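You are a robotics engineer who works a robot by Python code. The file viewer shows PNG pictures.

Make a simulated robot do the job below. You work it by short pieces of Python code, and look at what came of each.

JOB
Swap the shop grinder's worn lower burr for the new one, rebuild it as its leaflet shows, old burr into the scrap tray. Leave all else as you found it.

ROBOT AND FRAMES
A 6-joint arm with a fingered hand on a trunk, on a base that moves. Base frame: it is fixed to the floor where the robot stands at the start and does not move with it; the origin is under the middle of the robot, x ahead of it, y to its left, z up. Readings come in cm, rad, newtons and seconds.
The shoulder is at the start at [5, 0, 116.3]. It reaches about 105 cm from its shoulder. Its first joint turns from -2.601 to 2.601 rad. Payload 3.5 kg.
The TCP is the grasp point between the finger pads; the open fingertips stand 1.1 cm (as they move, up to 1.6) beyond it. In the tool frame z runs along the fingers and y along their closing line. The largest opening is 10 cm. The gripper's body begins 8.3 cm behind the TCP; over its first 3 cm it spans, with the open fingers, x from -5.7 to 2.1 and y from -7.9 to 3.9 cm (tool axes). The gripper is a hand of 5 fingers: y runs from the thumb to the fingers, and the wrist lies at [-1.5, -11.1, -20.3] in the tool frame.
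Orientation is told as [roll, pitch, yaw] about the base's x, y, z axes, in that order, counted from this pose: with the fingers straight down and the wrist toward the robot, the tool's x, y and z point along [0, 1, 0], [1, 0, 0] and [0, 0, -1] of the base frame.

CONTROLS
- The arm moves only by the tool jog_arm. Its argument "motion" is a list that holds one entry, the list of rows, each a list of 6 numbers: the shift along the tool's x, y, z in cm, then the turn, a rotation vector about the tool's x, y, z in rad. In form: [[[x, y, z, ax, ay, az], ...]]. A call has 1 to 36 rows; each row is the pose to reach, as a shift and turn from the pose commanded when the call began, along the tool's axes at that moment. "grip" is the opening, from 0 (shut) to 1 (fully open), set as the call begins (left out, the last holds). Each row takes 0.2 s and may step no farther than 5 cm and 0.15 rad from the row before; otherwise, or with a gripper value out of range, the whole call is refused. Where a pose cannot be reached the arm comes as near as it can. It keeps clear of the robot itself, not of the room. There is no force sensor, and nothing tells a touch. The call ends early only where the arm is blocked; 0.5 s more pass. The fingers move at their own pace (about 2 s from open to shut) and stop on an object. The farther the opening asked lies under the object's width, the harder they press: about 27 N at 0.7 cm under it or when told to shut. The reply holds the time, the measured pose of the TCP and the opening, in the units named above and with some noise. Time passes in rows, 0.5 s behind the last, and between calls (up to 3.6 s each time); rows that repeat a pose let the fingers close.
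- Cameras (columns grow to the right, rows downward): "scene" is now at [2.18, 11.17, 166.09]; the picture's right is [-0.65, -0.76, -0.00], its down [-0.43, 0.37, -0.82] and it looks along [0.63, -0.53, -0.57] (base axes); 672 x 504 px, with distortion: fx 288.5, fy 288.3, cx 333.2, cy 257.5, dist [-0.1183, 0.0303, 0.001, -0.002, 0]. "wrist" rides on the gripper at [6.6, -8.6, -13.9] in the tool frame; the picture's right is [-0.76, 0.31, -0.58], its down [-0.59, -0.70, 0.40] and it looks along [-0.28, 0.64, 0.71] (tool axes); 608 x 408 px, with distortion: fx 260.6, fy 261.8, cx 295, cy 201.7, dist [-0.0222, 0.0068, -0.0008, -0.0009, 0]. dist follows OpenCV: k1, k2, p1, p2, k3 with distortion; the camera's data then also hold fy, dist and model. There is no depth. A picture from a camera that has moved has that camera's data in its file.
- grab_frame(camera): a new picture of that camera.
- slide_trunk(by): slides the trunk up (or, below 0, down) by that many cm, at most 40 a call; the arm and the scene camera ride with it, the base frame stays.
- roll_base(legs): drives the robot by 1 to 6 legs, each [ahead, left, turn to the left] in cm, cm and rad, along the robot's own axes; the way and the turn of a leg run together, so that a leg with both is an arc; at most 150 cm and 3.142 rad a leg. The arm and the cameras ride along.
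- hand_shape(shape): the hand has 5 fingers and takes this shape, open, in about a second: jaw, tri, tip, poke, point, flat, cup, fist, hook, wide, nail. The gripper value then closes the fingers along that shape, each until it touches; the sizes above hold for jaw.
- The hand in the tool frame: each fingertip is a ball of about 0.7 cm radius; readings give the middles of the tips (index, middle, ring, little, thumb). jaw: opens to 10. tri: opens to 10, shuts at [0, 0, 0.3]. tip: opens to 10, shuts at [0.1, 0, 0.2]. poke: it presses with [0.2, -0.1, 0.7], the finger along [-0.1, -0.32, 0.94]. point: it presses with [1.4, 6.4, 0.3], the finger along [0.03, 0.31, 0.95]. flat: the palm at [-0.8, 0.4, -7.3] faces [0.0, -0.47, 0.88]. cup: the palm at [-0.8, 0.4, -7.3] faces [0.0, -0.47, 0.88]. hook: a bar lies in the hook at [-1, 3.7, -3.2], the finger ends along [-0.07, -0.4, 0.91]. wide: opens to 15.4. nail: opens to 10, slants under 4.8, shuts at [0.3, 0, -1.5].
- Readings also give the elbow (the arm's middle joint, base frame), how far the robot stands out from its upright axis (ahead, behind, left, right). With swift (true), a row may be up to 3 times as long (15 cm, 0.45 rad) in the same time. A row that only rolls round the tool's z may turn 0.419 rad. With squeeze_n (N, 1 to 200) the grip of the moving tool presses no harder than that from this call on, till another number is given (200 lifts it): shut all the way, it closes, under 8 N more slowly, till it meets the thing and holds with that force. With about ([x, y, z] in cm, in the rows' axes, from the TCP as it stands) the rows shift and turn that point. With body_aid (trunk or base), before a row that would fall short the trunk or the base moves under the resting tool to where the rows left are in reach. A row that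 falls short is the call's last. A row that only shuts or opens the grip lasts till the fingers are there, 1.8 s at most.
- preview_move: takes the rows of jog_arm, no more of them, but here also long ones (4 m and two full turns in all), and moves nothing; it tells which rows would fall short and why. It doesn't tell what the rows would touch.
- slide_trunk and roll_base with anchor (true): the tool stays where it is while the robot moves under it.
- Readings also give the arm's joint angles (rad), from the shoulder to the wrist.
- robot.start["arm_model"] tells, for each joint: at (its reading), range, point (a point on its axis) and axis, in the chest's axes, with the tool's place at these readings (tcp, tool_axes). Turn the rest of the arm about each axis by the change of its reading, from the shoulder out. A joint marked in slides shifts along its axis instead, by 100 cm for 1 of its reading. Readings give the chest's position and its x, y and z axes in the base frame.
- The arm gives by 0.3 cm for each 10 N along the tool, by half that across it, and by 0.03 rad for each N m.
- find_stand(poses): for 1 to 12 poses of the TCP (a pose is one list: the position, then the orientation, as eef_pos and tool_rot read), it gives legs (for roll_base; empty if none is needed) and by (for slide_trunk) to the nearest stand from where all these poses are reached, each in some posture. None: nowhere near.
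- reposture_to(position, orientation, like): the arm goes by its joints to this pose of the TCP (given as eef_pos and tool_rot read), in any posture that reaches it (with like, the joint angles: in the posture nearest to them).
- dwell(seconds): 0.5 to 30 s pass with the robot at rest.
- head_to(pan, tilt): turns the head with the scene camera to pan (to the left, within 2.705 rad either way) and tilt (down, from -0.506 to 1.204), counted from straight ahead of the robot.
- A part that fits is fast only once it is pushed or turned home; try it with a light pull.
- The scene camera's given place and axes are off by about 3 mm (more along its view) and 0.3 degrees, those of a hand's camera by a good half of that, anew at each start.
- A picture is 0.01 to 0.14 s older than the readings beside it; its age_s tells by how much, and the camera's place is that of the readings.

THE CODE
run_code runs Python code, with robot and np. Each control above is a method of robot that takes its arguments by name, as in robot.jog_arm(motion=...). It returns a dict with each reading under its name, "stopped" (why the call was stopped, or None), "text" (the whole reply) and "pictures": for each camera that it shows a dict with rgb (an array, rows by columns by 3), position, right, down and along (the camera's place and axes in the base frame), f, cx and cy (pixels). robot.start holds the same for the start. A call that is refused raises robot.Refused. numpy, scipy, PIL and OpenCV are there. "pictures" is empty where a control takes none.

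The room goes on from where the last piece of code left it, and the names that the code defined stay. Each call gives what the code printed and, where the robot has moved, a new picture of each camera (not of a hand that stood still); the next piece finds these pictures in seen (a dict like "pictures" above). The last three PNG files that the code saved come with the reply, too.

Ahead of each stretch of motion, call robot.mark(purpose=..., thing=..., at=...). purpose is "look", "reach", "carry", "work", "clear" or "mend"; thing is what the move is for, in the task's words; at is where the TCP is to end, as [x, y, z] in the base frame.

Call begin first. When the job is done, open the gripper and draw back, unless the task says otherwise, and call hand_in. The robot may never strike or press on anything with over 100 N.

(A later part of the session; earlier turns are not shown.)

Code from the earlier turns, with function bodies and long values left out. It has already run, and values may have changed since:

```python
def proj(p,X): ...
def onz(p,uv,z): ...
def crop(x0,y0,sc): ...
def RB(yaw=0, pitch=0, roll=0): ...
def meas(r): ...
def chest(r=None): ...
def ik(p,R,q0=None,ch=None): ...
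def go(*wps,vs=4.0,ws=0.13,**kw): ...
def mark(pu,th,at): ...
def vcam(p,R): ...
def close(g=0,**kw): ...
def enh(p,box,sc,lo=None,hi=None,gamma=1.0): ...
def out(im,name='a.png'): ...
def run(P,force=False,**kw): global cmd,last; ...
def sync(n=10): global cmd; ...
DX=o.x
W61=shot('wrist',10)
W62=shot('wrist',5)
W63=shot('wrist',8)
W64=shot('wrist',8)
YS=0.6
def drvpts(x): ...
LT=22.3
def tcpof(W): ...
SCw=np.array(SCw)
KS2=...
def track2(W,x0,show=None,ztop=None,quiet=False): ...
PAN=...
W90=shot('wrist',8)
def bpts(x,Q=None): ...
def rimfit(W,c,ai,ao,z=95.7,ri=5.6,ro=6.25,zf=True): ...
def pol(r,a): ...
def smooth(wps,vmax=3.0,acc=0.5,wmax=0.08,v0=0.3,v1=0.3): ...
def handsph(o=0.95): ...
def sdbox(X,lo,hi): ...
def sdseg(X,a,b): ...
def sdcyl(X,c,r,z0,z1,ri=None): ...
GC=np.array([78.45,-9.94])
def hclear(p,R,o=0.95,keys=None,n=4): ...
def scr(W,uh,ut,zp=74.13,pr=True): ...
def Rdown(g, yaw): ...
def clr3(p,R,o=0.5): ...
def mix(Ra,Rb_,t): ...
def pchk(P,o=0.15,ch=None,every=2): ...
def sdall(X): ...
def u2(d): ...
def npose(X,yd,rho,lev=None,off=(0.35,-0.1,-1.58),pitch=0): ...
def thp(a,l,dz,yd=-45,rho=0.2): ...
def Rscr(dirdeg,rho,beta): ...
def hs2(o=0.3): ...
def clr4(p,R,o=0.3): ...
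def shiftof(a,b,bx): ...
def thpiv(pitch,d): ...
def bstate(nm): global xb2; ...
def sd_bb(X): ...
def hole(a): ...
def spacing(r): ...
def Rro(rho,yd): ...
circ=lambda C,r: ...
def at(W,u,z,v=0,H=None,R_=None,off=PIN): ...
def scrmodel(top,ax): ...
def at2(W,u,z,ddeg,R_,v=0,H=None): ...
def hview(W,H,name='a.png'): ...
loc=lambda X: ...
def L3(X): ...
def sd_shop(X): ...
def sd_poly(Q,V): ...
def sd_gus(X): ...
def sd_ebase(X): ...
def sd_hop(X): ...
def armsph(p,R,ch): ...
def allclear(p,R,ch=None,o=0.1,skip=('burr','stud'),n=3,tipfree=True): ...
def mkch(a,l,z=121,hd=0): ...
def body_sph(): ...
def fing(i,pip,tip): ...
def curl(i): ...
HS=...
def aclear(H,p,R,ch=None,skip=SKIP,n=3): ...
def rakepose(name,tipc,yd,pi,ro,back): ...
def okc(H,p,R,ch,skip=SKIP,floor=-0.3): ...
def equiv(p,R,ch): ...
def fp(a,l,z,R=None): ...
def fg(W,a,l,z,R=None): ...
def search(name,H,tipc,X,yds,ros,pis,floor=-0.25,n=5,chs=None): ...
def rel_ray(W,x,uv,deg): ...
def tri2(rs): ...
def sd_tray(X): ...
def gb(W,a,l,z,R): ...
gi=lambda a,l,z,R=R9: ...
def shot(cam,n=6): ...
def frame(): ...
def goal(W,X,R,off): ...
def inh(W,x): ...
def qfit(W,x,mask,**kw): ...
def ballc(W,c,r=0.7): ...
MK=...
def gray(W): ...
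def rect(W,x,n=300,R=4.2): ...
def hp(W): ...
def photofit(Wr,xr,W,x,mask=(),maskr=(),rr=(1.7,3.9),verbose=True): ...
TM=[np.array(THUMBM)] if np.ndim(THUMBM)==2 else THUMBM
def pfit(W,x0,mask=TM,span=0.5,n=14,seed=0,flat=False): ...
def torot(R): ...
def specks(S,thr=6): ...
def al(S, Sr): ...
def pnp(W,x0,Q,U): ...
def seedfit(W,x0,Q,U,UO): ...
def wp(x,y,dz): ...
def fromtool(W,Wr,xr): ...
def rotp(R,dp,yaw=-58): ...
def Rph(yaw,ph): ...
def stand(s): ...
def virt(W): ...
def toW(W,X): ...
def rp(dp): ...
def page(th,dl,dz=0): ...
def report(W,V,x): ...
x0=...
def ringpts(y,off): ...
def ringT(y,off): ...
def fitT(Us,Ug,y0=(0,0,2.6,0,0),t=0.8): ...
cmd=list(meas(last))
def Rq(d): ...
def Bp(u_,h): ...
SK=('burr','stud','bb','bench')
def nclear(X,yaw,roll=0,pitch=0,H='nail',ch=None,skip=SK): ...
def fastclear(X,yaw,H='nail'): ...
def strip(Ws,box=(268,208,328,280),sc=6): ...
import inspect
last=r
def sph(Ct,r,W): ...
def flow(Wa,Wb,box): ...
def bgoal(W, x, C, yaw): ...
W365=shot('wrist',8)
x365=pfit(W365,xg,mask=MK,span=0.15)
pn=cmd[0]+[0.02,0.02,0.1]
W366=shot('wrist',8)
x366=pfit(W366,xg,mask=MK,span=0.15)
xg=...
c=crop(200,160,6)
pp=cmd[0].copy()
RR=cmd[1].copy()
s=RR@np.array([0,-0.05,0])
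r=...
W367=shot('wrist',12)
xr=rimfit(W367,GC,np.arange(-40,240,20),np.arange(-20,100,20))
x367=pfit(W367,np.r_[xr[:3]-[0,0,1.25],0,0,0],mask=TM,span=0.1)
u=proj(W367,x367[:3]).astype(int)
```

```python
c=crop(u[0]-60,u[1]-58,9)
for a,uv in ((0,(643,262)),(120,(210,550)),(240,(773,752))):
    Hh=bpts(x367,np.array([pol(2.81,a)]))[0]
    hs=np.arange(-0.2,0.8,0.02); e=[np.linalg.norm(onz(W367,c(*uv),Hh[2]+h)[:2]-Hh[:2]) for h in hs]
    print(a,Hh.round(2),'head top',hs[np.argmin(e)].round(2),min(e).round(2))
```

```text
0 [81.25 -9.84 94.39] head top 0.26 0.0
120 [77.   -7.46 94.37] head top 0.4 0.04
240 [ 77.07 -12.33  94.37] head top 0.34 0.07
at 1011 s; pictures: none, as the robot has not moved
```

```python
import linecache,re
cells={}
for k,v in linecache.cache.items():
    m=re.fullmatch(r'code(\d+)',k)
    if m and len(v)>2: cells[int(m.group(1))]=''.join(v[2])
print(len(cells),min(cells),max(cells))
for k in sorted(cells):
    s=cells[k]
    if ('run(' in s or 'go(' in s or 'roll_base' in s or 'close(' in s) :
        ms=re.findall(r"mark\('(\w+)','([^']+)'",s)
        if ms or 'roll_base' in s: print(k,ms,'ROLL' if 'roll_base' in s else '')
```

```text
630 0 629
4 [] ROLL
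9 [('look', 'leaflet')] 
11 [('reach', 'hopper lid')] 
13 [('reach', 'hopper lid'), ('carry', 'hopper lid')] 
14 [('carry', 'hopper lid')] 
16 [('clear', 'hopper lid'), ('reach', 'hopper')] 
19 [('reach', 'hopper')] 
20 [('carry', 'hopper')] 
22 [('mend', 'hopper')] 
23 [('reach', 'hopper'), ('carry', 'hopper')] 
24 [('mend', 'hopper'), ('reach', 'hopper')] 
26 [('reach', 'hopper'), ('carry', 'hopper')] 
27 [('reach', 'hopper'), ('carry', 'hopper')] 
28 [('reach', 'hopper'), ('carry', 'hopper')] 
29 [('carry', 'hopper')] 
34 [('carry', 'hopper')] 
39 [('carry', 'hopper')] 
41 [('clear', 'hopper'), ('reach', 'blue ring')] 
44 [('reach', 'blue ring'), ('carry', 'blue ring')] 
48 [('carry', 'blue ring')] 
49 [('clear', 'blue ring')] 
51 [('reach', 'collar post')] 
55 [('reach', 'collar post'), ('work', 'collar')] 
56 [('work', 'collar')] 
57 [('work', 'collar')] 
59 [('work', 'collar')] 
60 [('work', 'collar')] 
62 [('work', 'collar')] 
63 [('work', 'collar')] 
64 [('work', 'collar')] 
65 [('reach', 'collar post'), ('carry', 'collar')] 
68 [('carry', 'collar')] 
70 [('carry', 'collar')] 
71 [('clear', 'collar'), ('reach', 'upper burr carrier')] 
73 [('reach', 'upper burr carrier'), ('carry', 'upper burr carrier')] 
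77 [('carry', 'upper burr carrier')] 
79 [('clear', 'upper burr carrier')] 
80 [('reach', 'yellow cap')] 
84 [('reach', 'yellow cap'), ('work', 'yellow cap')] 
86 [('carry', 'yellow cap')] 
87 [('carry', 'yellow cap')] 
88 [('clear', 'yellow cap')] 
90 [('reach', 'power driver')] 
95 [('reach', 'power driver')] 
100 [('carry', 'power driver')] 
104 [('carry', 'power driver to the first burr screw')] 
109 [('reach', 'first burr screw')] 
111 [('work', 'first burr screw')] 
113 [('work', 'first burr screw')] 
114 [('clear', 'power driver off the screw')] 
117 [('reach', 'first burr screw')] 
120 [('work', 'first burr screw')] 
127 [('carry', 'first burr screw')] 
130 [('reach', 'second burr screw')] 
132 [('work', 'second burr screw')] 
133 [('carry', 'second burr screw')] 
135 [('reach', 'third burr screw')] 
137 [('work', 'third burr screw'), ('clear', 'power driver off the screw')] 
140 [('carry', 'power driver back to its block')] 
142 [('carry', 'power driver into its block')] 
143 [('clear', 'power driver')] 
148 [('reach', 'old lower burr')] 
154 [('reach', 'old lower burr')] 
156 [('reach', 'old lower burr')] 
157 [('mend', 'old lower burr')] 
158 [('reach', 'old lower burr')] 
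160 [('reach', 'old lower burr'), ('carry', 'old lower burr')] 
163 [('mend', 'old lower burr')] 
164 [('reach', 'old lower burr')] 
170 [('carry', 'old lower burr')] 
174 [('carry', 'old lower burr to the scrap tray')] 
177 [('carry', 'old lower burr into the scrap tray')] 
178 [('clear', 'old lower burr')] 
187 [('reach', 'new lower burr')] ROLL
193 [('reach', 'new lower burr')] 
196 [('reach', 'new lower burr')] 
198 [('carry', 'new lower burr')] 
200 [('carry', 'new lower burr')] 
202 [('carry', 'new lower burr')] 
207 [('work', 'new lower burr')] 
208 [('clear', 'new lower burr')] 
211 [('mend', 'new lower burr')] 
213 [('clear', 'new lower burr')] 
214 [('clear', 'new lower burr')] 
215 [('reach', 'burr screw')] ROLL
218 [('reach', 'burr screw')] 
220 [('reach', 'burr screw')] 
225 [('carry', 'burr screw')] 
229 [('carry', 'burr screw')] 
232 [('look', 'burr screw')] 
234 [('carry', 'burr screw')] 
239 [('reach', 'burr screw')] 
246 [('carry', 'burr screw')] 
248 [('mend', 'burr screw')] 
250 [('carry', 'burr screw')] 
258 [('mend', 'dropped burr screw')] ROLL
260 [('mend', 'dropped burr screw')] 
262 [('mend', 'dropped burr screw')] 
264 [('reach', 'dropped burr screw')] 
269 [('mend', 'dropped screw on the foot plate')] 
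272 [('carry', 'screw')] 
279 [('carry', 'screw')] 
293 [('carry', 'screw')] 
296 [('mend', 'dropped screw on the foot plate')] 
306 [('mend', 'dropped screw on the foot plate')] 
311 [('mend', 'dropped screw on the foot plate')] 
315 [('carry', 'screw')] 
317 [('mend', 'dropped screw on the foot plate')] 
319 [('carry', 'screw')] 
320 [('mend', 'dropped screw on the foot plate')] 
322 [('mend', 'dropped screw on the foot plate')] 
328 [('carry', 'screw')] 
332 [('mend', 'screw')] 
336 [('reach', 'new burr')] 
347 [('carry', 'new burr')] 
348 [('carry', 'new burr')] 
349 [('clear', 'new burr')] 
352 [('reach', 'screw on the foot plate')] 
360 [('carry', 'screw into the new burr')] 
362 [('mend', 'find the dropped screw')] 
365 [('mend', 'screw in the burr opening')] 
369 [('carry', 'screw onto the new burr')] 
371 [('clear', 'screw in the new burr')] 
373 [('work', 'screw in the new burr')] 
375 [('work', 'screw in the new burr')] 
388 [('mend', 'screw behind the leaflet')] ROLL
391 [('mend', 'screw behind the leaflet')] 
408 [('reach', 'screw behind the leaflet')] 
409 [('carry', 'screw behind the leaflet')] 
412 [('mend', 'screw behind the leaflet')] 
417 [('clear', 'screw on the bench')] 
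420 [('reach', 'screw on the bench')] 
424 [('carry', 'screw to the new burr')] 
425 [] ROLL
429 [('work', 'screw into the new burr')] 
430 [('clear', 'screw in the new burr')] 
432 [('reach', 'screw in the old burr')] 
437 [('carry', 'screw from the old burr')] 
443 [('mend', 'screw beside the tray')] 
445 [('reach', 'screw beside the tray')] 
446 [('carry', 'screw to the new burr')] 
448 [('work', 'screw into the new burr')] 
452 [('clear', 'new burr')] 
458 [('reach', 'new burr')] 
459 [('carry', 'new burr')] 
462 [('mend', 'new burr')] 
469 [('mend', 'new burr')] 
472 [('mend', 'new burr')] 
474 [('reach', 'new burr')] 
475 [('carry', 'new burr')] 
478 [('carry', 'new burr')] 
481 [('look', 'new burr')] 
486 [] ROLL
488 [('mend', 'new burr')] 
490 [('mend', 'new burr')] 
492 [('reach', 'new burr')] 
497 [('carry', 'new burr')] 
501 [('mend', 'new burr')] 
505 [('reach', 'new burr')] 
507 [('carry', 'new burr')] 
508 [('mend', 'new burr')] 
512 [('mend', 'new burr')] 
521 [('reach', 'new burr')] 
523 [('mend', 'new burr')] 
526 [('clear', 'new burr')] 
528 [('reach', 'new burr')] 
531 [('carry', 'new burr')] 
536 [('carry', 'new burr')] 
543 [('mend', 'screw')] 
545 [('reach', 'screw')] 
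548 [('carry', 'screw')] 
553 [('clear', 'screw')] 
555 [('reach', 'screw')] 
558 [('carry', 'screw')] 
563 [('mend', 'dropped screw')] 
567 [('reach', 'screw')] 
571 [('carry', 'screw')] 
578 [('clear', 'screw')] 
582 [('work', 'screw')] 
585 [('reach', 'new burr')] 
586 [('work', 'new burr')] 
589 [('mend', 'screw on the floor')] 
590 [('reach', 'screw')] 
593 [('carry', 'screw')] 
600 [('reach', 'new burr')] 
605 [('carry', 'new burr')] 
607 [('mend', 'new burr')] 
610 [('carry', 'new burr')] 
611 [('reach', 'new burr')] 
613 [('carry', 'new burr')] 
625 [('clear', 'new burr')] 
629 [] ROLL
at 1011 s; pictures: none, as the robot has not moved
```

```python
for k in (215,425,486): print('#####',k); print(cells[k][:1500])
print(chest(), last['chest position'], last.get('chest axes'))
print({k:v for k,v in last.items() if k not in('text','pictures')})
```

```text
##### 215
P=spl([((82,-16,105.5),RB(-0.95,0.03)),((86,-32,106),RB(-0.785))])
check(P); print(prev(P)); print(min(clear2(p,R)[0] for p,R in P))
mark('reach','burr screw',[87.8,-91.4,76])
run(P)
r=robot.roll_base(legs=[[-4.8,-18.4,0]]); last=r; print(r['stopped'],r['robot x, y, heading'],chest()[0],meas(r)[0])
r=robot.hand_shape(shape='nail'); last=r; print(r['text'])
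cmd=list(meas(last)); sync(); print(cmd)
W132=shot('wrist'); S132=shot('scene')
Image.fromarray(np.clip(W132['rgb'],0,255).astype(np.uint8)).resize((1216,816),Image.BICUBIC).save('w.png')
##### 425
r=robot.roll_base(legs=[[-16.0,44.3,0.0]],anchor=True); last=r; print(r['stopped'],r['t'],spacing(r))
mp,mR=meas(r); print(mp-cmd[0],chest()[0]); cmd=[mp,mR]; sync()
W250=frame(); out(np.hstack([enh(W249,bx,11,gamma=0.8),enh(W250,bx,11,gamma=0.8)]),'a.png')
print('cap shift',shiftof)
##### 486
robot.mark(purpose='mend',thing='new burr',at=[round(float(v),1) for v in frb(cmd[0]+[-2.5,45,0])])
r=robot.head_to(pan=-0.75,tilt=1.1); last=r
r=robot.roll_base(legs=[[-2.0,45,0]]); last=r; print(r['stopped'],chest()[0]); cmd=list(meas(last)); sync()
S210=shot('scene',16)
out(enh(S210,(0,0,672,504),2.2,gamma=0.9))

(array([  5.015, -18.195, 120.25 ]), array([[ 1.   , -0.02 ,  0.001],
       [ 0.02 ,  1.   ,  0.001],
       [-0.001, -0.001,  1.   ]])) [-0.36, -18.87, 120.25] [[0.9644, -0.2645, -0.0007], [0.2645, 0.9644, -0.0007], [0.0009, 0.0005, 1.0]]
{'stopped': None, 't': 1011.2, 'eef_pos': [67.62, -35.73, 99.31], 'tool_rot': [0.005, 0.049, -0.546], 'finger_gap': 7.94, 'shape': 'tip', 'fingertips': [[0.01, 4.56, 0.18], [-0.8, -1.26, -3.29], [-2.28, -1.67, -4.2], [-3.32, -1.6, -4.87], [-0.03, -4.89, 0.28]], 'joint angles': [-0.054, 1.567, 0.0, 0.07, -0.216, -1.005, 0.398], 'elbow': [48.38, -29.74, 120.3], "joints allow a turn about the tool's z of": [1.745, -1.571], 'trunk travel left (down, up)': [-69.9, 1.1], 'robot x, y, heading': [-0.45, -19.01, -0.265], 'stands out': [75.6, 34.7, 31.7, 31.1], 'chest position': [-0.36, -18.87, 120.25], 'chest axes': [[0.9644, -0.2645, -0.0007], [0.2645, 0.9644, -0.0007], [0.0009, 0.0005, 1.0]], 'head pan, tilt': [-0.75, 1.1]}
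at 1011 s; pictures: none, as the robot has not moved
```

```python
ch2=mkch(13.5,-38,120.3,0.02)
for nm,p,Rr in [('drv',(68.7,-99.76,88.83),RB(-np.pi/2-0.02)),('drv up',(68.7,-99.76,99),RB(-np.pi/2)),('screw',(78,-10,111),RB(0.6)),('bump',(76.5,-18,96.4),Rph(-15,0)),('cap',(87.5,-77.7,74.1),RB(0.2)),('hop',(101.5,-42,83.5),RB(-0.85)),('lid',(68.2,5.8,74.7),RB(0.45)),('ring',(65.3,-50,74),RB(0.7)),('carrier',(66.9,-66.9,75.5),RB(0.2))]:
    q,bad=ik(np.array(p),Rr,None,ch2); print(nm,q.round(2),bad)
mark('reach','power driver',(68.7,-99.8,98.5))
P=smooth([((75.5,-17,103),Rph(-22,2)),((76,-21,105),Rph(-30,0))],vmax=3,wmax=0.1,v1=0.6)
r=run(P)
r=robot.roll_base(legs=[[8.1,-20.0,0]]); last=r; print(r['stopped'],chest()[0],r['robot x, y, heading'])
r=robot.hand_shape(shape='jaw'); last=r
r=robot.head_to(pan=-0.2,tilt=0.85); last=r
cmd=list(meas(last)); sync(); print(cmd[0])
S217=shot('scene',12); out(enh(S217,(0,0,672,504),2,gamma=0.9),'a.png')
```

```text
drv [ 0.82  1.41  0.    0.23 -0.53 -0.99  0.99] []
drv up [ 0.83  1.56  0.    0.22 -0.48 -1.11  0.88] []
screw [-0.36  1.77  0.    0.08  0.15 -1.14 -0.24] []
bump [-0.41  1.5   0.    0.04 -0.46 -1.02  0.84] []
cap [ 0.66  1.23  0.    0.29  0.63 -0.87 -1.17] []
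hop [-0.02  1.35  0.    0.28 -0.59 -1.    1.13] []
lid [-0.73  1.14  0.    0.13 -0.35 -0.54  0.54] []
ring [ 0.5   1.04  0.    0.03  0.77 -0.93 -1.63] []
carrier [ 0.73  1.11  0.    0.08  0.71 -0.82 -1.33] []
t 1013.0 pos [ 75.904 -21.152 105.1  ] err [-0.096 -0.152  0.1  ] rerr [-3.  2.  1.] gap 7.94 q [-0.003, 1.662, 0.0, 0.079, -0.354, -1.119, 0.614]
None [ 13.792 -37.966 120.33 ] [2.32, -40.65, -0.271]
sync shift [ 0.038 -0.023  0.047] mrad [ 4.1 -0.8 -1.2] rms 0.027
[ 84.485 -40.963 105.037]
at 1017 s; pictures: scene, wrist, a.png
```

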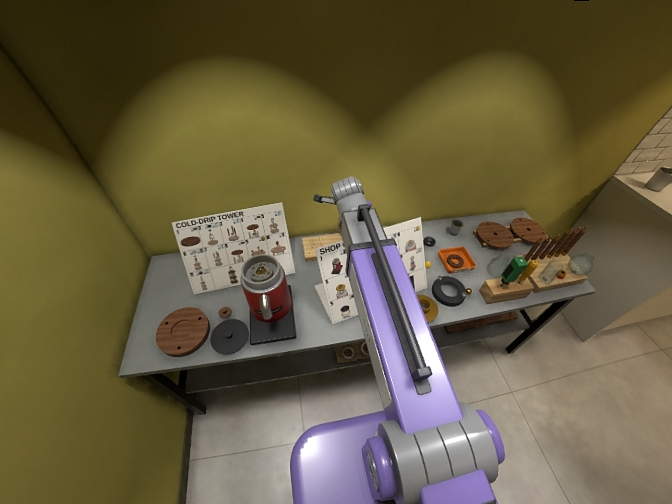

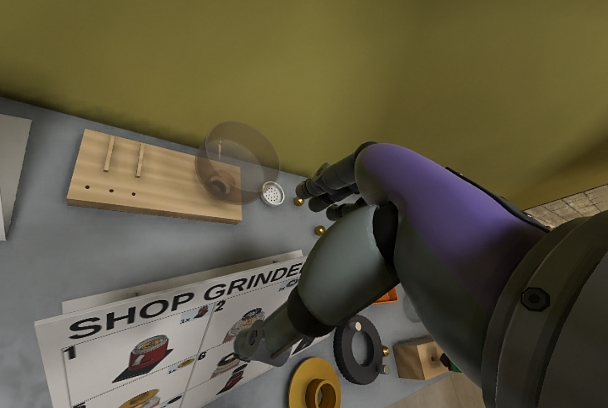

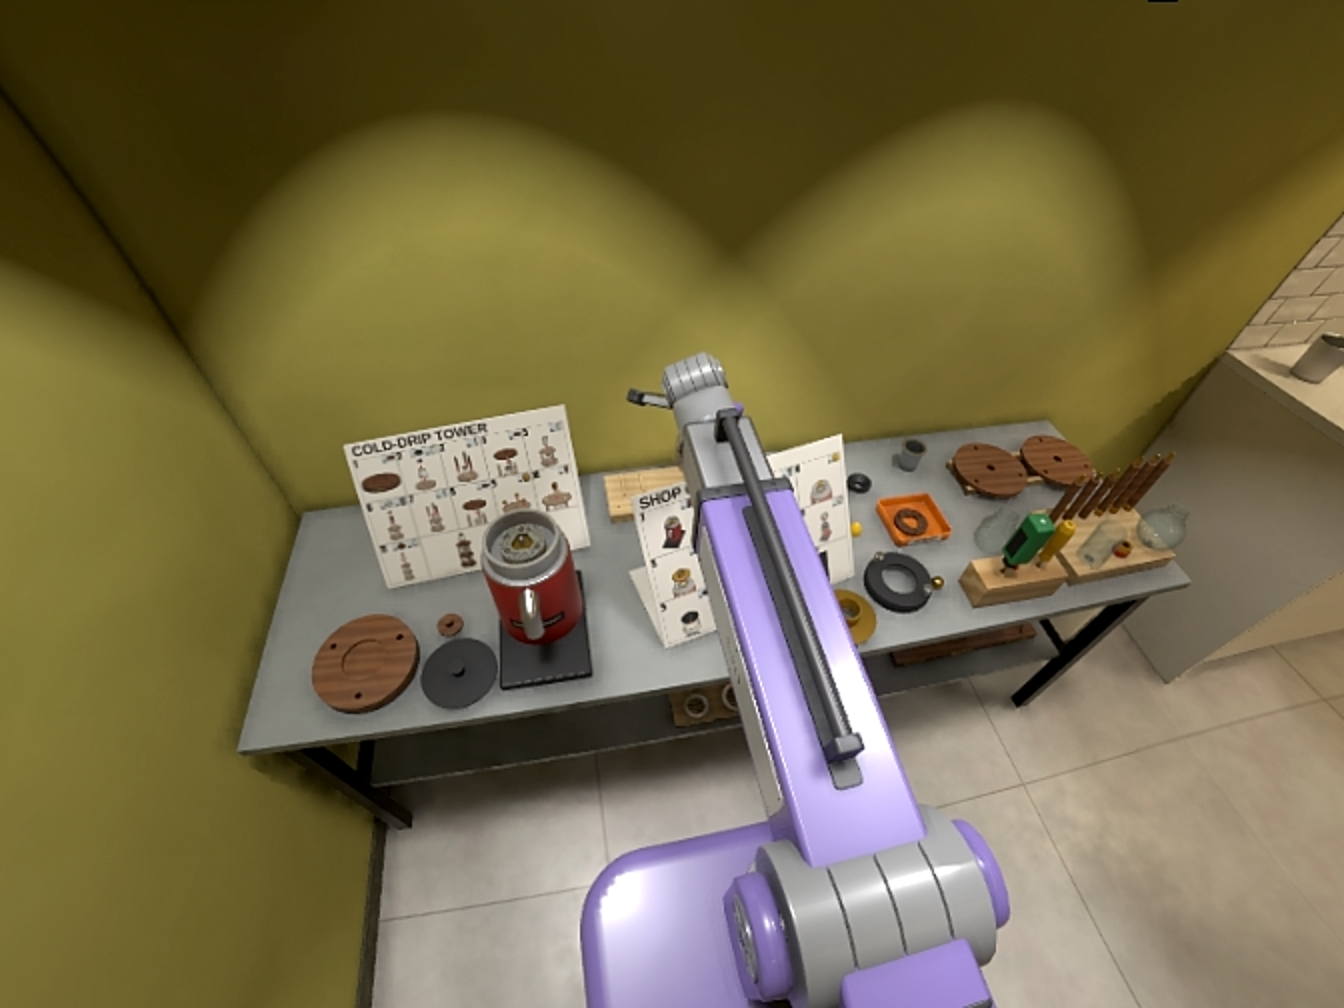

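```python
Rd=RB(-np.pi/2-0.02); pd=np.array([68.70,-99.76,88.83])
P=smooth([((81,-62,104.5),Rph(-52,0)),((73,-87,101.5),Rph(-80,0)),(pd+[0,0,9.5],Rd)],vmax=4.5,acc=0.7,wmax=0.12,v0=0.5,v1=0.5)
print(len(P),min(aclear(HS['jaw'],p,Rr,chest(),skip=SK,n=1)[0] for p,Rr in P))
r=run(P,grip=0.7,squeeze_n=200)
W368=shot('wrist',10)
print(tcpof(W61)[0],tcpof(W90)[0],tcpof(W368)[0])
out(np.hstack([enh(W,(170,170,320,350),3.2,gamma=0.6) for W in (W61,W90,W368)]),'a.png')
out(enh(W368,(170,190,320,350),7,gamma=0.6),'b.png')
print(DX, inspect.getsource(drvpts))
```

```text
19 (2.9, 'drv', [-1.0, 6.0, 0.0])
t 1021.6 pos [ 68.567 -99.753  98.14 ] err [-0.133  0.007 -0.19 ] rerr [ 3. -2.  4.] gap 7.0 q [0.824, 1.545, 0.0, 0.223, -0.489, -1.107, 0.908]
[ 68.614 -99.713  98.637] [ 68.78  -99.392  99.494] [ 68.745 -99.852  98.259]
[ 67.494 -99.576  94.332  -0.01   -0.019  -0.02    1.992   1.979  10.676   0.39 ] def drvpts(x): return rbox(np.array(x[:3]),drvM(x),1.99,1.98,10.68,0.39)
at 1022 s; pictures: scene, wrist, a.png, b.png
```

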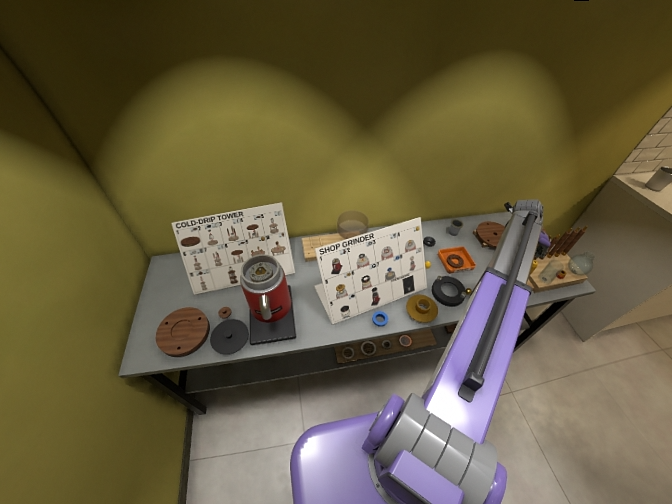

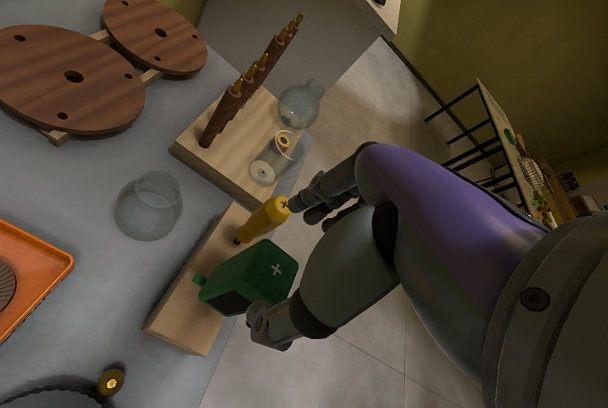

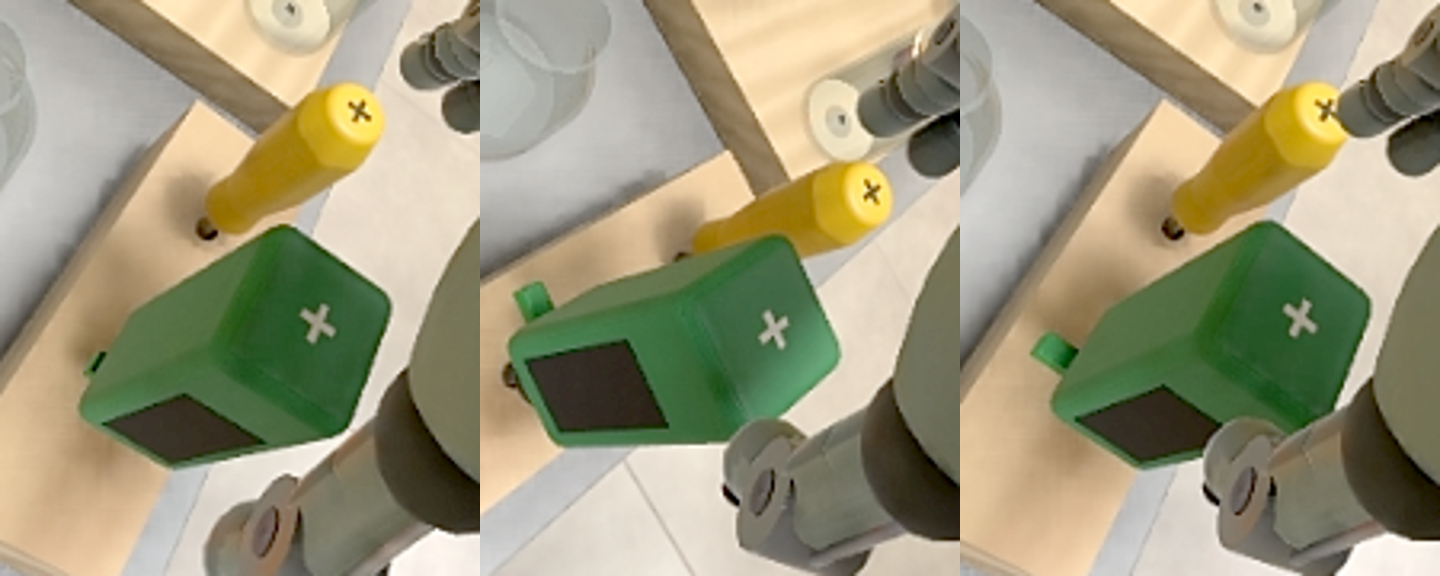

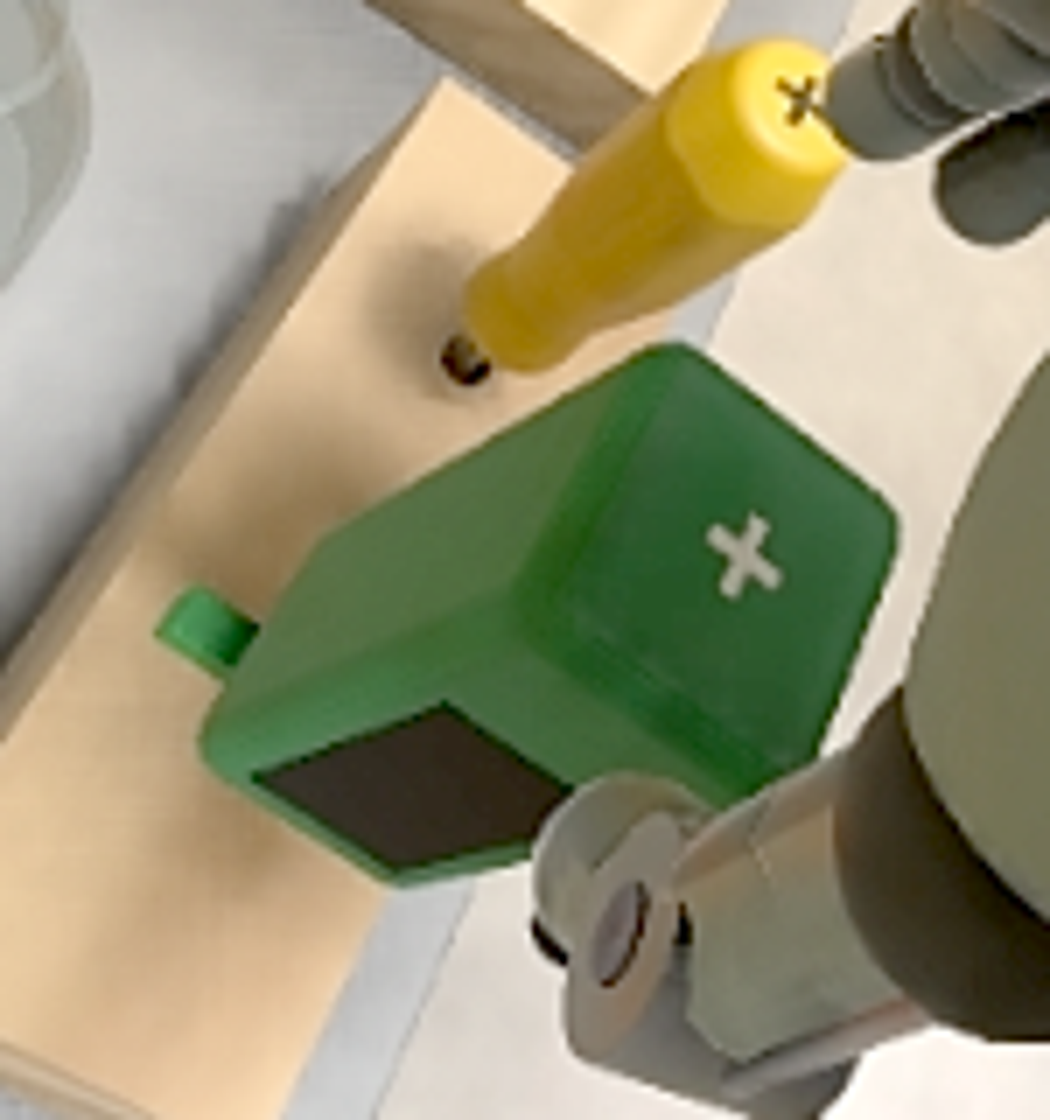

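```python
c=crop(170,190,7)
X61=onz(W61,crop(150,170,5)(597,506),94.38); X68=onz(W368,c(744,555),94.38)
print(X61,X68)
pdo=pd-[0.05,-0.1,0]; rel61=X61-(tcpof(W61)[0]-(pdo+[0,0,9.5]))-pd; print('cross rel cmd then',rel61)
def fitbox(W,x0):
    pt,Rt=tcpof(W); return x0
# twist from the panel's lower and upper edges (horizontal lines on the near face)
for W,cc,A,B in ((W368,c,(252,777),(402,866)),(W61,crop(170,170,3.2),(102,425),(177,461))):
    for z in (84.5,):
        d=onz(W,cc(*B),z)-onz(W,cc(*A),z); print('panel edge',np.degrees(np.arctan2(-d[1],-d[0])).round(1),np.linalg.norm(d).round(2))
for W,cc,A,B in ((W368,c,(700,355),(885,497)),(W61,crop(170,170,3.2),(295,228),(383,293))):
    d=onz(W,cc(*B),94.2)-onz(W,cc(*A),94.2); print('far edge',np.degrees(np.arctan2(-d[1],-d[0])).round(1))
print(onz(W368,c(466,361),78.85),onz(W61,crop(170,170,3.2)(206,230),78.85), onz(W368,c(800,100),91.5))
```

```text
[ 67.573 -99.709  94.38 ] [  67.407 -100.099   94.38 ]
cross rel cmd then [-1.091  0.104  5.243]
panel edge -1.9 2.61
panel edge 2.4 2.74
far edge -3.7
far edge -2.8
[  67.767 -108.086   78.85 ] [  67.653 -108.021   78.85 ] [  68.035 -108.304   91.5  ]
at 1022 s; pictures: none, as the robot has not moved
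```

```python
dp=tcpof(W368)[0]-cmd[0]
pd2=np.r_[(X68-dp-rel61)[:2],88.83]; Rd2=RB(-np.pi/2-0.045); print(pd2)
mark('reach','power driver',pd2)
r=go((pd2+[0,0,7],Rd2,0.85),(pd2+[0,0,2],Rd2,1.7),(pd2,Rd2,1.0),grip=0.58)
W369=shot('wrist',4)
close(0,squeeze_n=200)
W370=shot('wrist',8)
out(np.vstack([np.hstack([enh(W,(170,150,370,370),2.8,gamma=0.6) for W in Ws]) for Ws in ((W62,W63),(W369,W370))]),'a.png')
x0=np.array([-0.94,-0.63,-5.73,-0.02,0,0.06]); t370=track2(W370,x0,'b.png')
```

```text
[  68.452 -100.111   88.83 ]
t 1023.8 pos [  68.462 -100.066   88.87 ] err [0.009 0.045 0.04 ] rerr [ 2. -1. -3.] gap 6.05 q [0.826, 1.415, 0.0, 0.234, -0.541, -1.009, 1.011]
t 1025.3 pos [  68.459 -100.056   88.87 ] err [0.007 0.055 0.04 ] rerr [ 2. -1. -2.] gap 4.72 q [0.826, 1.415, 0.0, 0.234, -0.541, -1.009, 1.011]
tips [[0.62, 3.28, 0.36], [-1.1, 2.45, 0.39], [-2.7, 2.05, -0.08], [-4.27, 3.16, -1.24], [-0.04, -3.33, 0.31]]
Traceback (most recent call last):
  File "code636", line 9, in <module>
    x0=np.array([-0.94,-0.63,-5.73,-0.02,0,0.06]); t370=track2(W370,x0,'b.png')
                                                        ~~~~~~^^^^^^^^^^^^^^^^^
  File "code129", line 55, in track2
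    F_=feats(W,x,L,fine); xp=x.copy()
  File "code129", line 30, in feats
    uv=proj(WT,drvpts(x)); h=ConvexHull(uv).equations
  File "code2", line 11, in proj
    X=np.atleast_2d(np.array(X,float)); Y=(X-p['position'])@Rc(p)
                                             ~^^^^^^^^^^^^
IndexError: only integers, slices (`:`), ellipsis (`...`), numpy.newaxis (`None`) and integer or boolean arrays are valid indices
at 1025 s; pictures: scene, wrist, a.png
```

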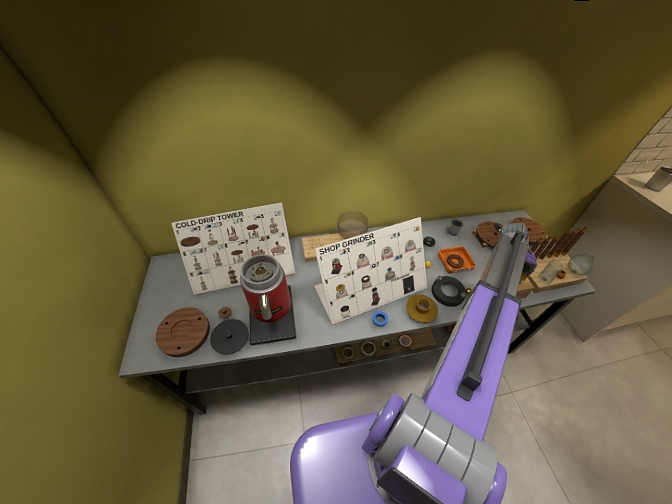

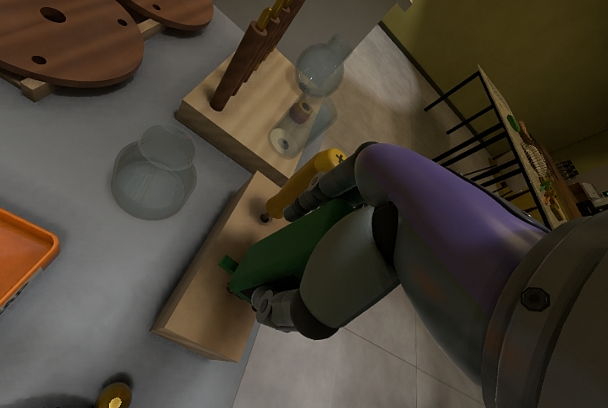

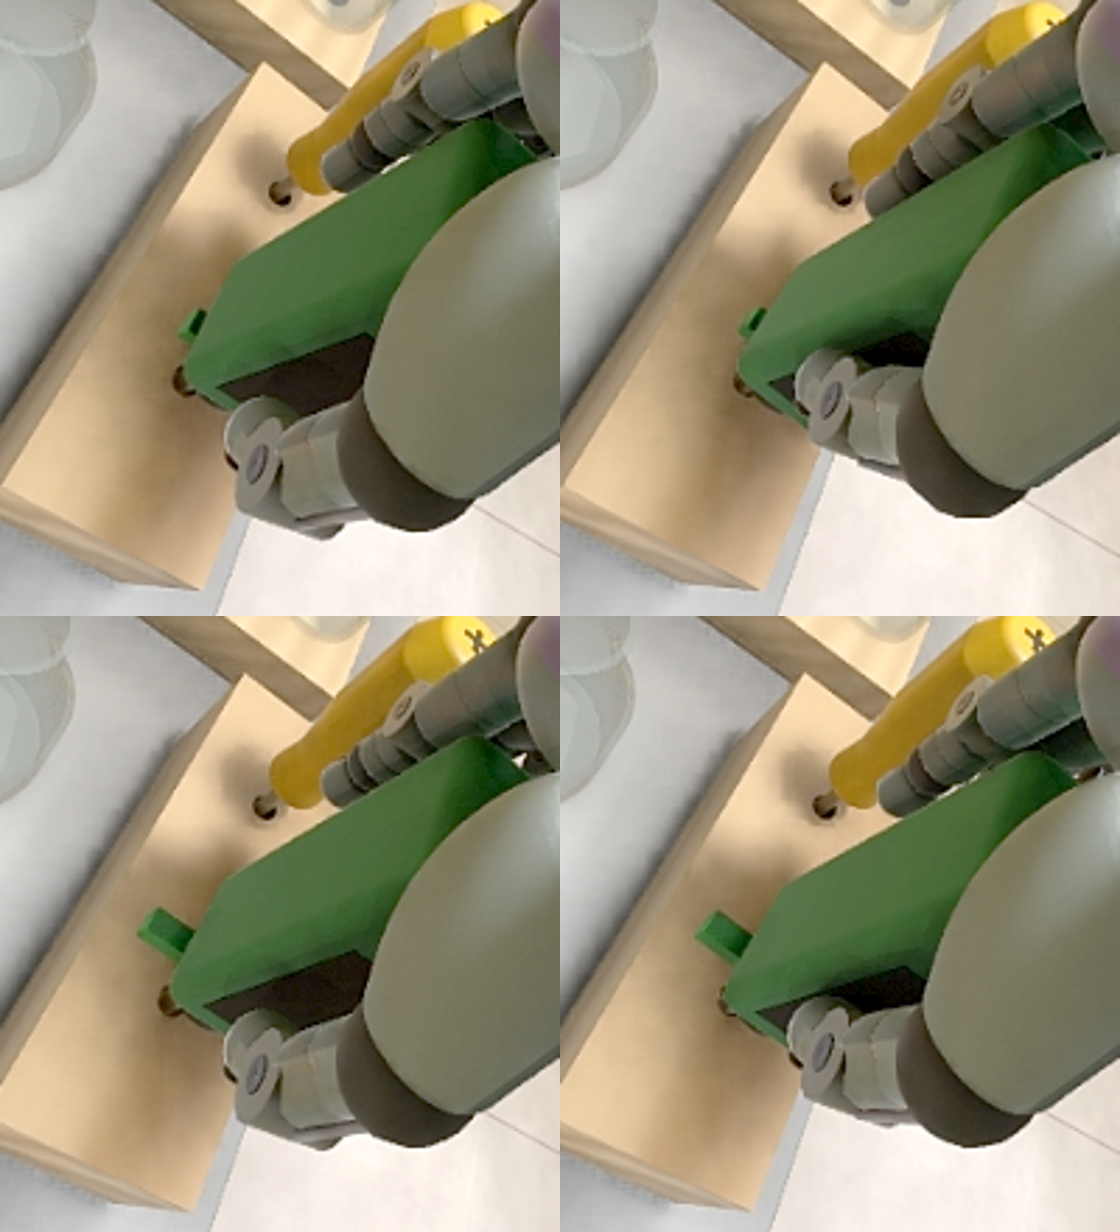

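```python
WT=vcam(np.zeros(3),np.eye(3))
print(PAN,len(KS2),LT,YS,SCw)
for k in (63,64,65,66): 
    print(k,track2(globals()[f'W{k}'],x0,quiet=True).round(3))
t369=track2(W369,x0); t370=track2(W370,x0,'b.png')
W371=shot('wrist',4)
out(np.hstack([enh(W,(220,170,370,350),3.2,gamma=0.6) for W in (W63,W64,W371)]),'a.png')
print(last['text'][:1500])
```

```text
[ 1.328 -9.304  2.066] 20 22.3 0.6 [[ 77.089  -7.479  94.1  ]
 [ 81.342  -9.859  94.1  ]
 [ 77.137 -12.352  94.1  ]]
63 [-0.923 -0.412 -5.903  0.009  0.005  0.087]
64 [-0.739 -0.783 -5.885 -0.032 -0.009  0.102]
65 [-0.919 -0.657 -5.74  -0.022 -0.006  0.061]
66 [-1.208 -0.696 -5.784 -0.023  0.029  0.091]
drv [-0.881 -0.244 -5.87   0.037  0.024  0.002] n [12, 8, 8] mad 0.25 tip [-0.346 -1.07  16.408] [203.785 299.406]
drv [-0.961 -0.781 -5.994  0.012  0.038  0.047] n [15, 7, 10] mad 0.3 tip [-0.103 -1.032 16.288] [202.428 297.855]
t: 1025.3
eef_pos: [37.22, -115.38, 88.87]
tool_rot: [0.001, 0.002, -1.906]
finger_gap: 4.72
shape: jaw
fingertips: [[0.62, 3.28, 0.36], [-1.1, 2.45, 0.39], [-2.7, 2.05, -0.08], [-4.27, 3.16, -1.24], [-0.04, -3.33, 0.31]]
joint angles: [0.826, 1.415, 0.0, 0.234, -0.541, -1.009, 1.011]
elbow: [34.88, -95.5, 110.8]
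joints allow a turn about the tool's z of: [1.047, -2.094]
trunk travel left (down, up): [-69.9, 1.1]
robot x, y, heading: [2.31, -40.62, -0.271]
stands out: [62.8, 31.7, 31.0, 68.8]
chest position: [2.25, -40.45, 120.37]
chest axes: [[0.964, -0.2658, -0.0005], [0.2658, 0.964, 0.0007], [0.0003, -0.0008, 1.0]]
head pan, tilt: [-0.202, 0.848]
at 1025 s; pictures: b.png, a.png
```

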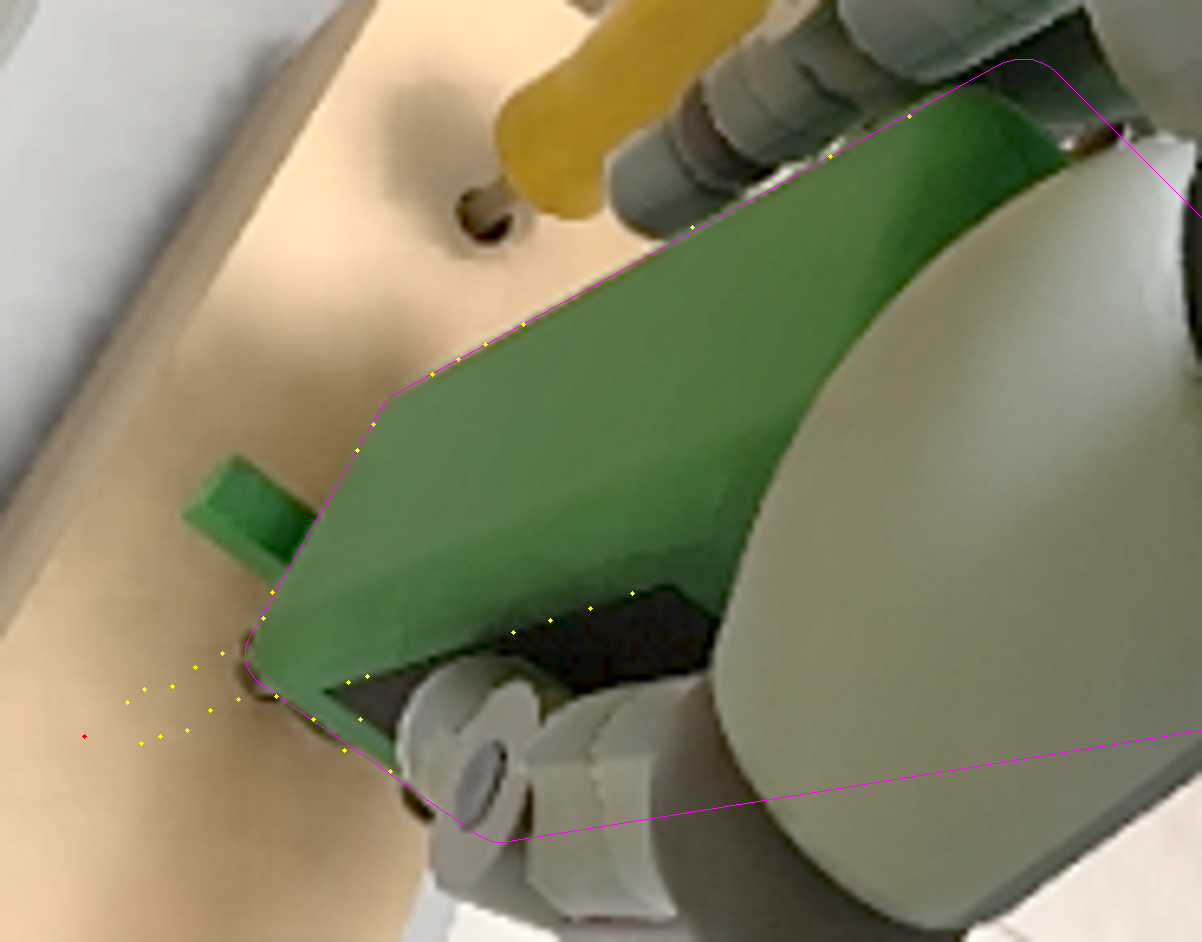

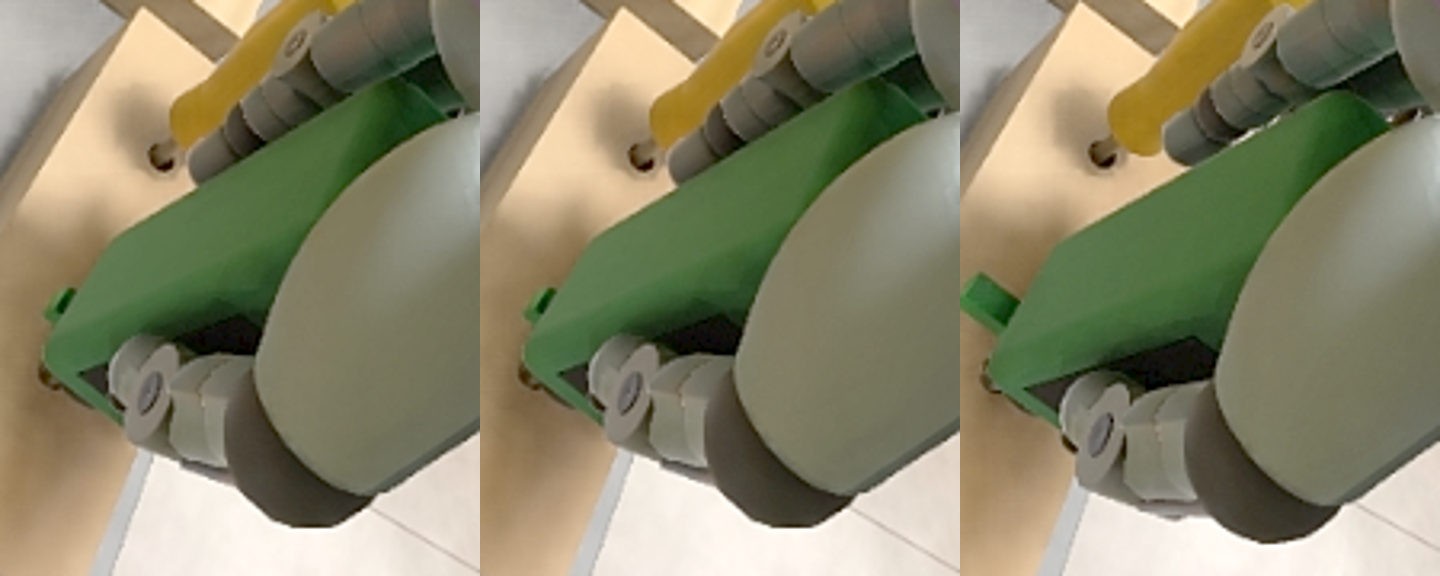

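```python
pdrv2=cmd[0].copy(); Rdrv2=cmd[1].copy()
mark('carry','power driver',pdrv2+[0,0,10])
r=go((pdrv2+[0,0,0.5],None,0.25),(pdrv2+[0,0,2.0],None,0.75),grip=0,squeeze_n=200); print(r['fingertips'])
W372=shot('wrist',8); t372=track2(W372,t370)
out(np.hstack([enh(W,(200,170,370,350),2.9,gamma=0.6) for W in (W64,W371,W372)]),'a.png')
```

```text
t 1026.7 pos [  68.361 -100.148   90.96 ] err [-0.091 -0.037  0.13 ] rerr [ 2. -1. -3.] gap 3.85 q [0.826, 1.443, 0.0, 0.232, -0.532, -1.031, 0.993]
[[0.54, 2.47, 0.37], [-1.09, 2.51, 0.28], [-2.8, 2.44, 0.05], [-4.31, 1.09, -1.11], [0.06, -3.02, 0.3]]
drv [-0.88  -0.628 -5.24   0.066  0.053  0.118] n [14, 10, 10] mad 0.4 tip [ 0.391 -2.018 16.98 ] [191.59  305.002]
at 1027 s; pictures: scene, wrist, a.png
```

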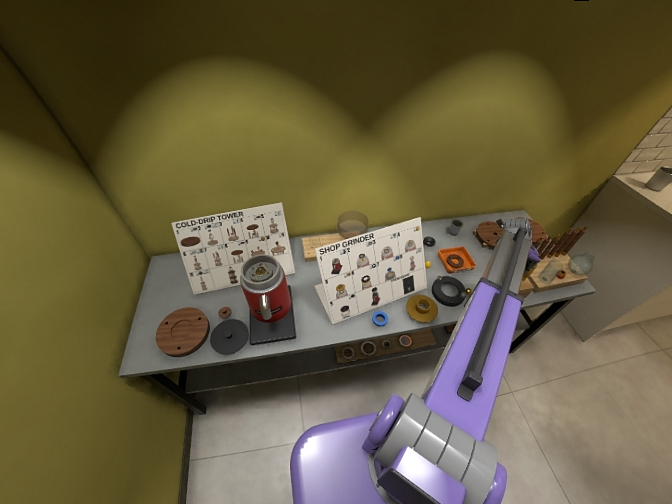

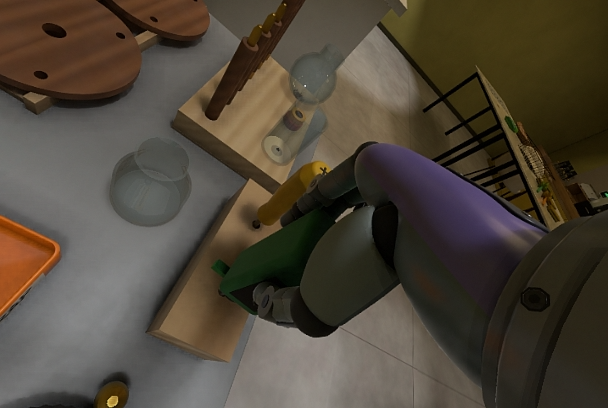

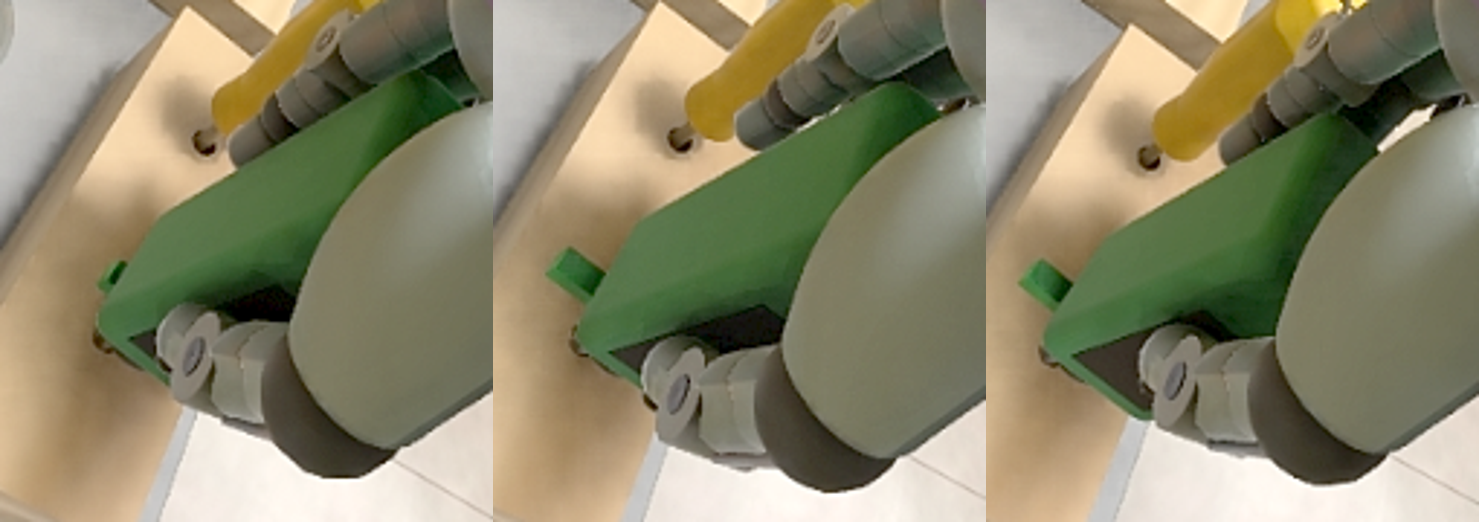

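```python
for z in (-4.0,-4.4,-4.8):
    t=track2(W372,np.array([-0.95,-0.3,z,0.02,0.02,0.06]),ztop=z)
t372=track2(W372,np.array([-0.95,-0.3,-4.2,0.02,0.02,0.06]),'b.png')
pt,Rt=tcpof(W372); print(pt+Rt@t372[:3])
out(np.hstack([enh(W,(210,175,370,335),4.5,gamma=0.6) for W in (W62,W369)]),'a.png')
```

```text
drv [-0.997 -0.359 -3.843  0.04   0.033  0.08 ] n [16, 10, 10] mad 0.23 tip [-0.228 -1.209 18.428] [196.472 302.328]
drv [-1.018 -0.282 -4.194  0.064  0.043  0.089] n [17, 10, 10] mad 0.47 tip [ 0.005 -1.654 18.041] [193.591 304.651]
drv [-0.989 -0.337 -4.334  0.063  0.043  0.086] n [15, 11, 10] mad 0.27 tip [ 0.02  -1.691 17.902] [193.668 304.753]
drv [-0.981 -0.39  -3.926  0.039  0.033  0.082] n [16, 10, 10] mad 0.22 tip [-0.208 -1.23  18.345] [196.453 302.326]
[ 67.6   -99.735  94.994]
at 1027 s; pictures: b.png, a.png
```

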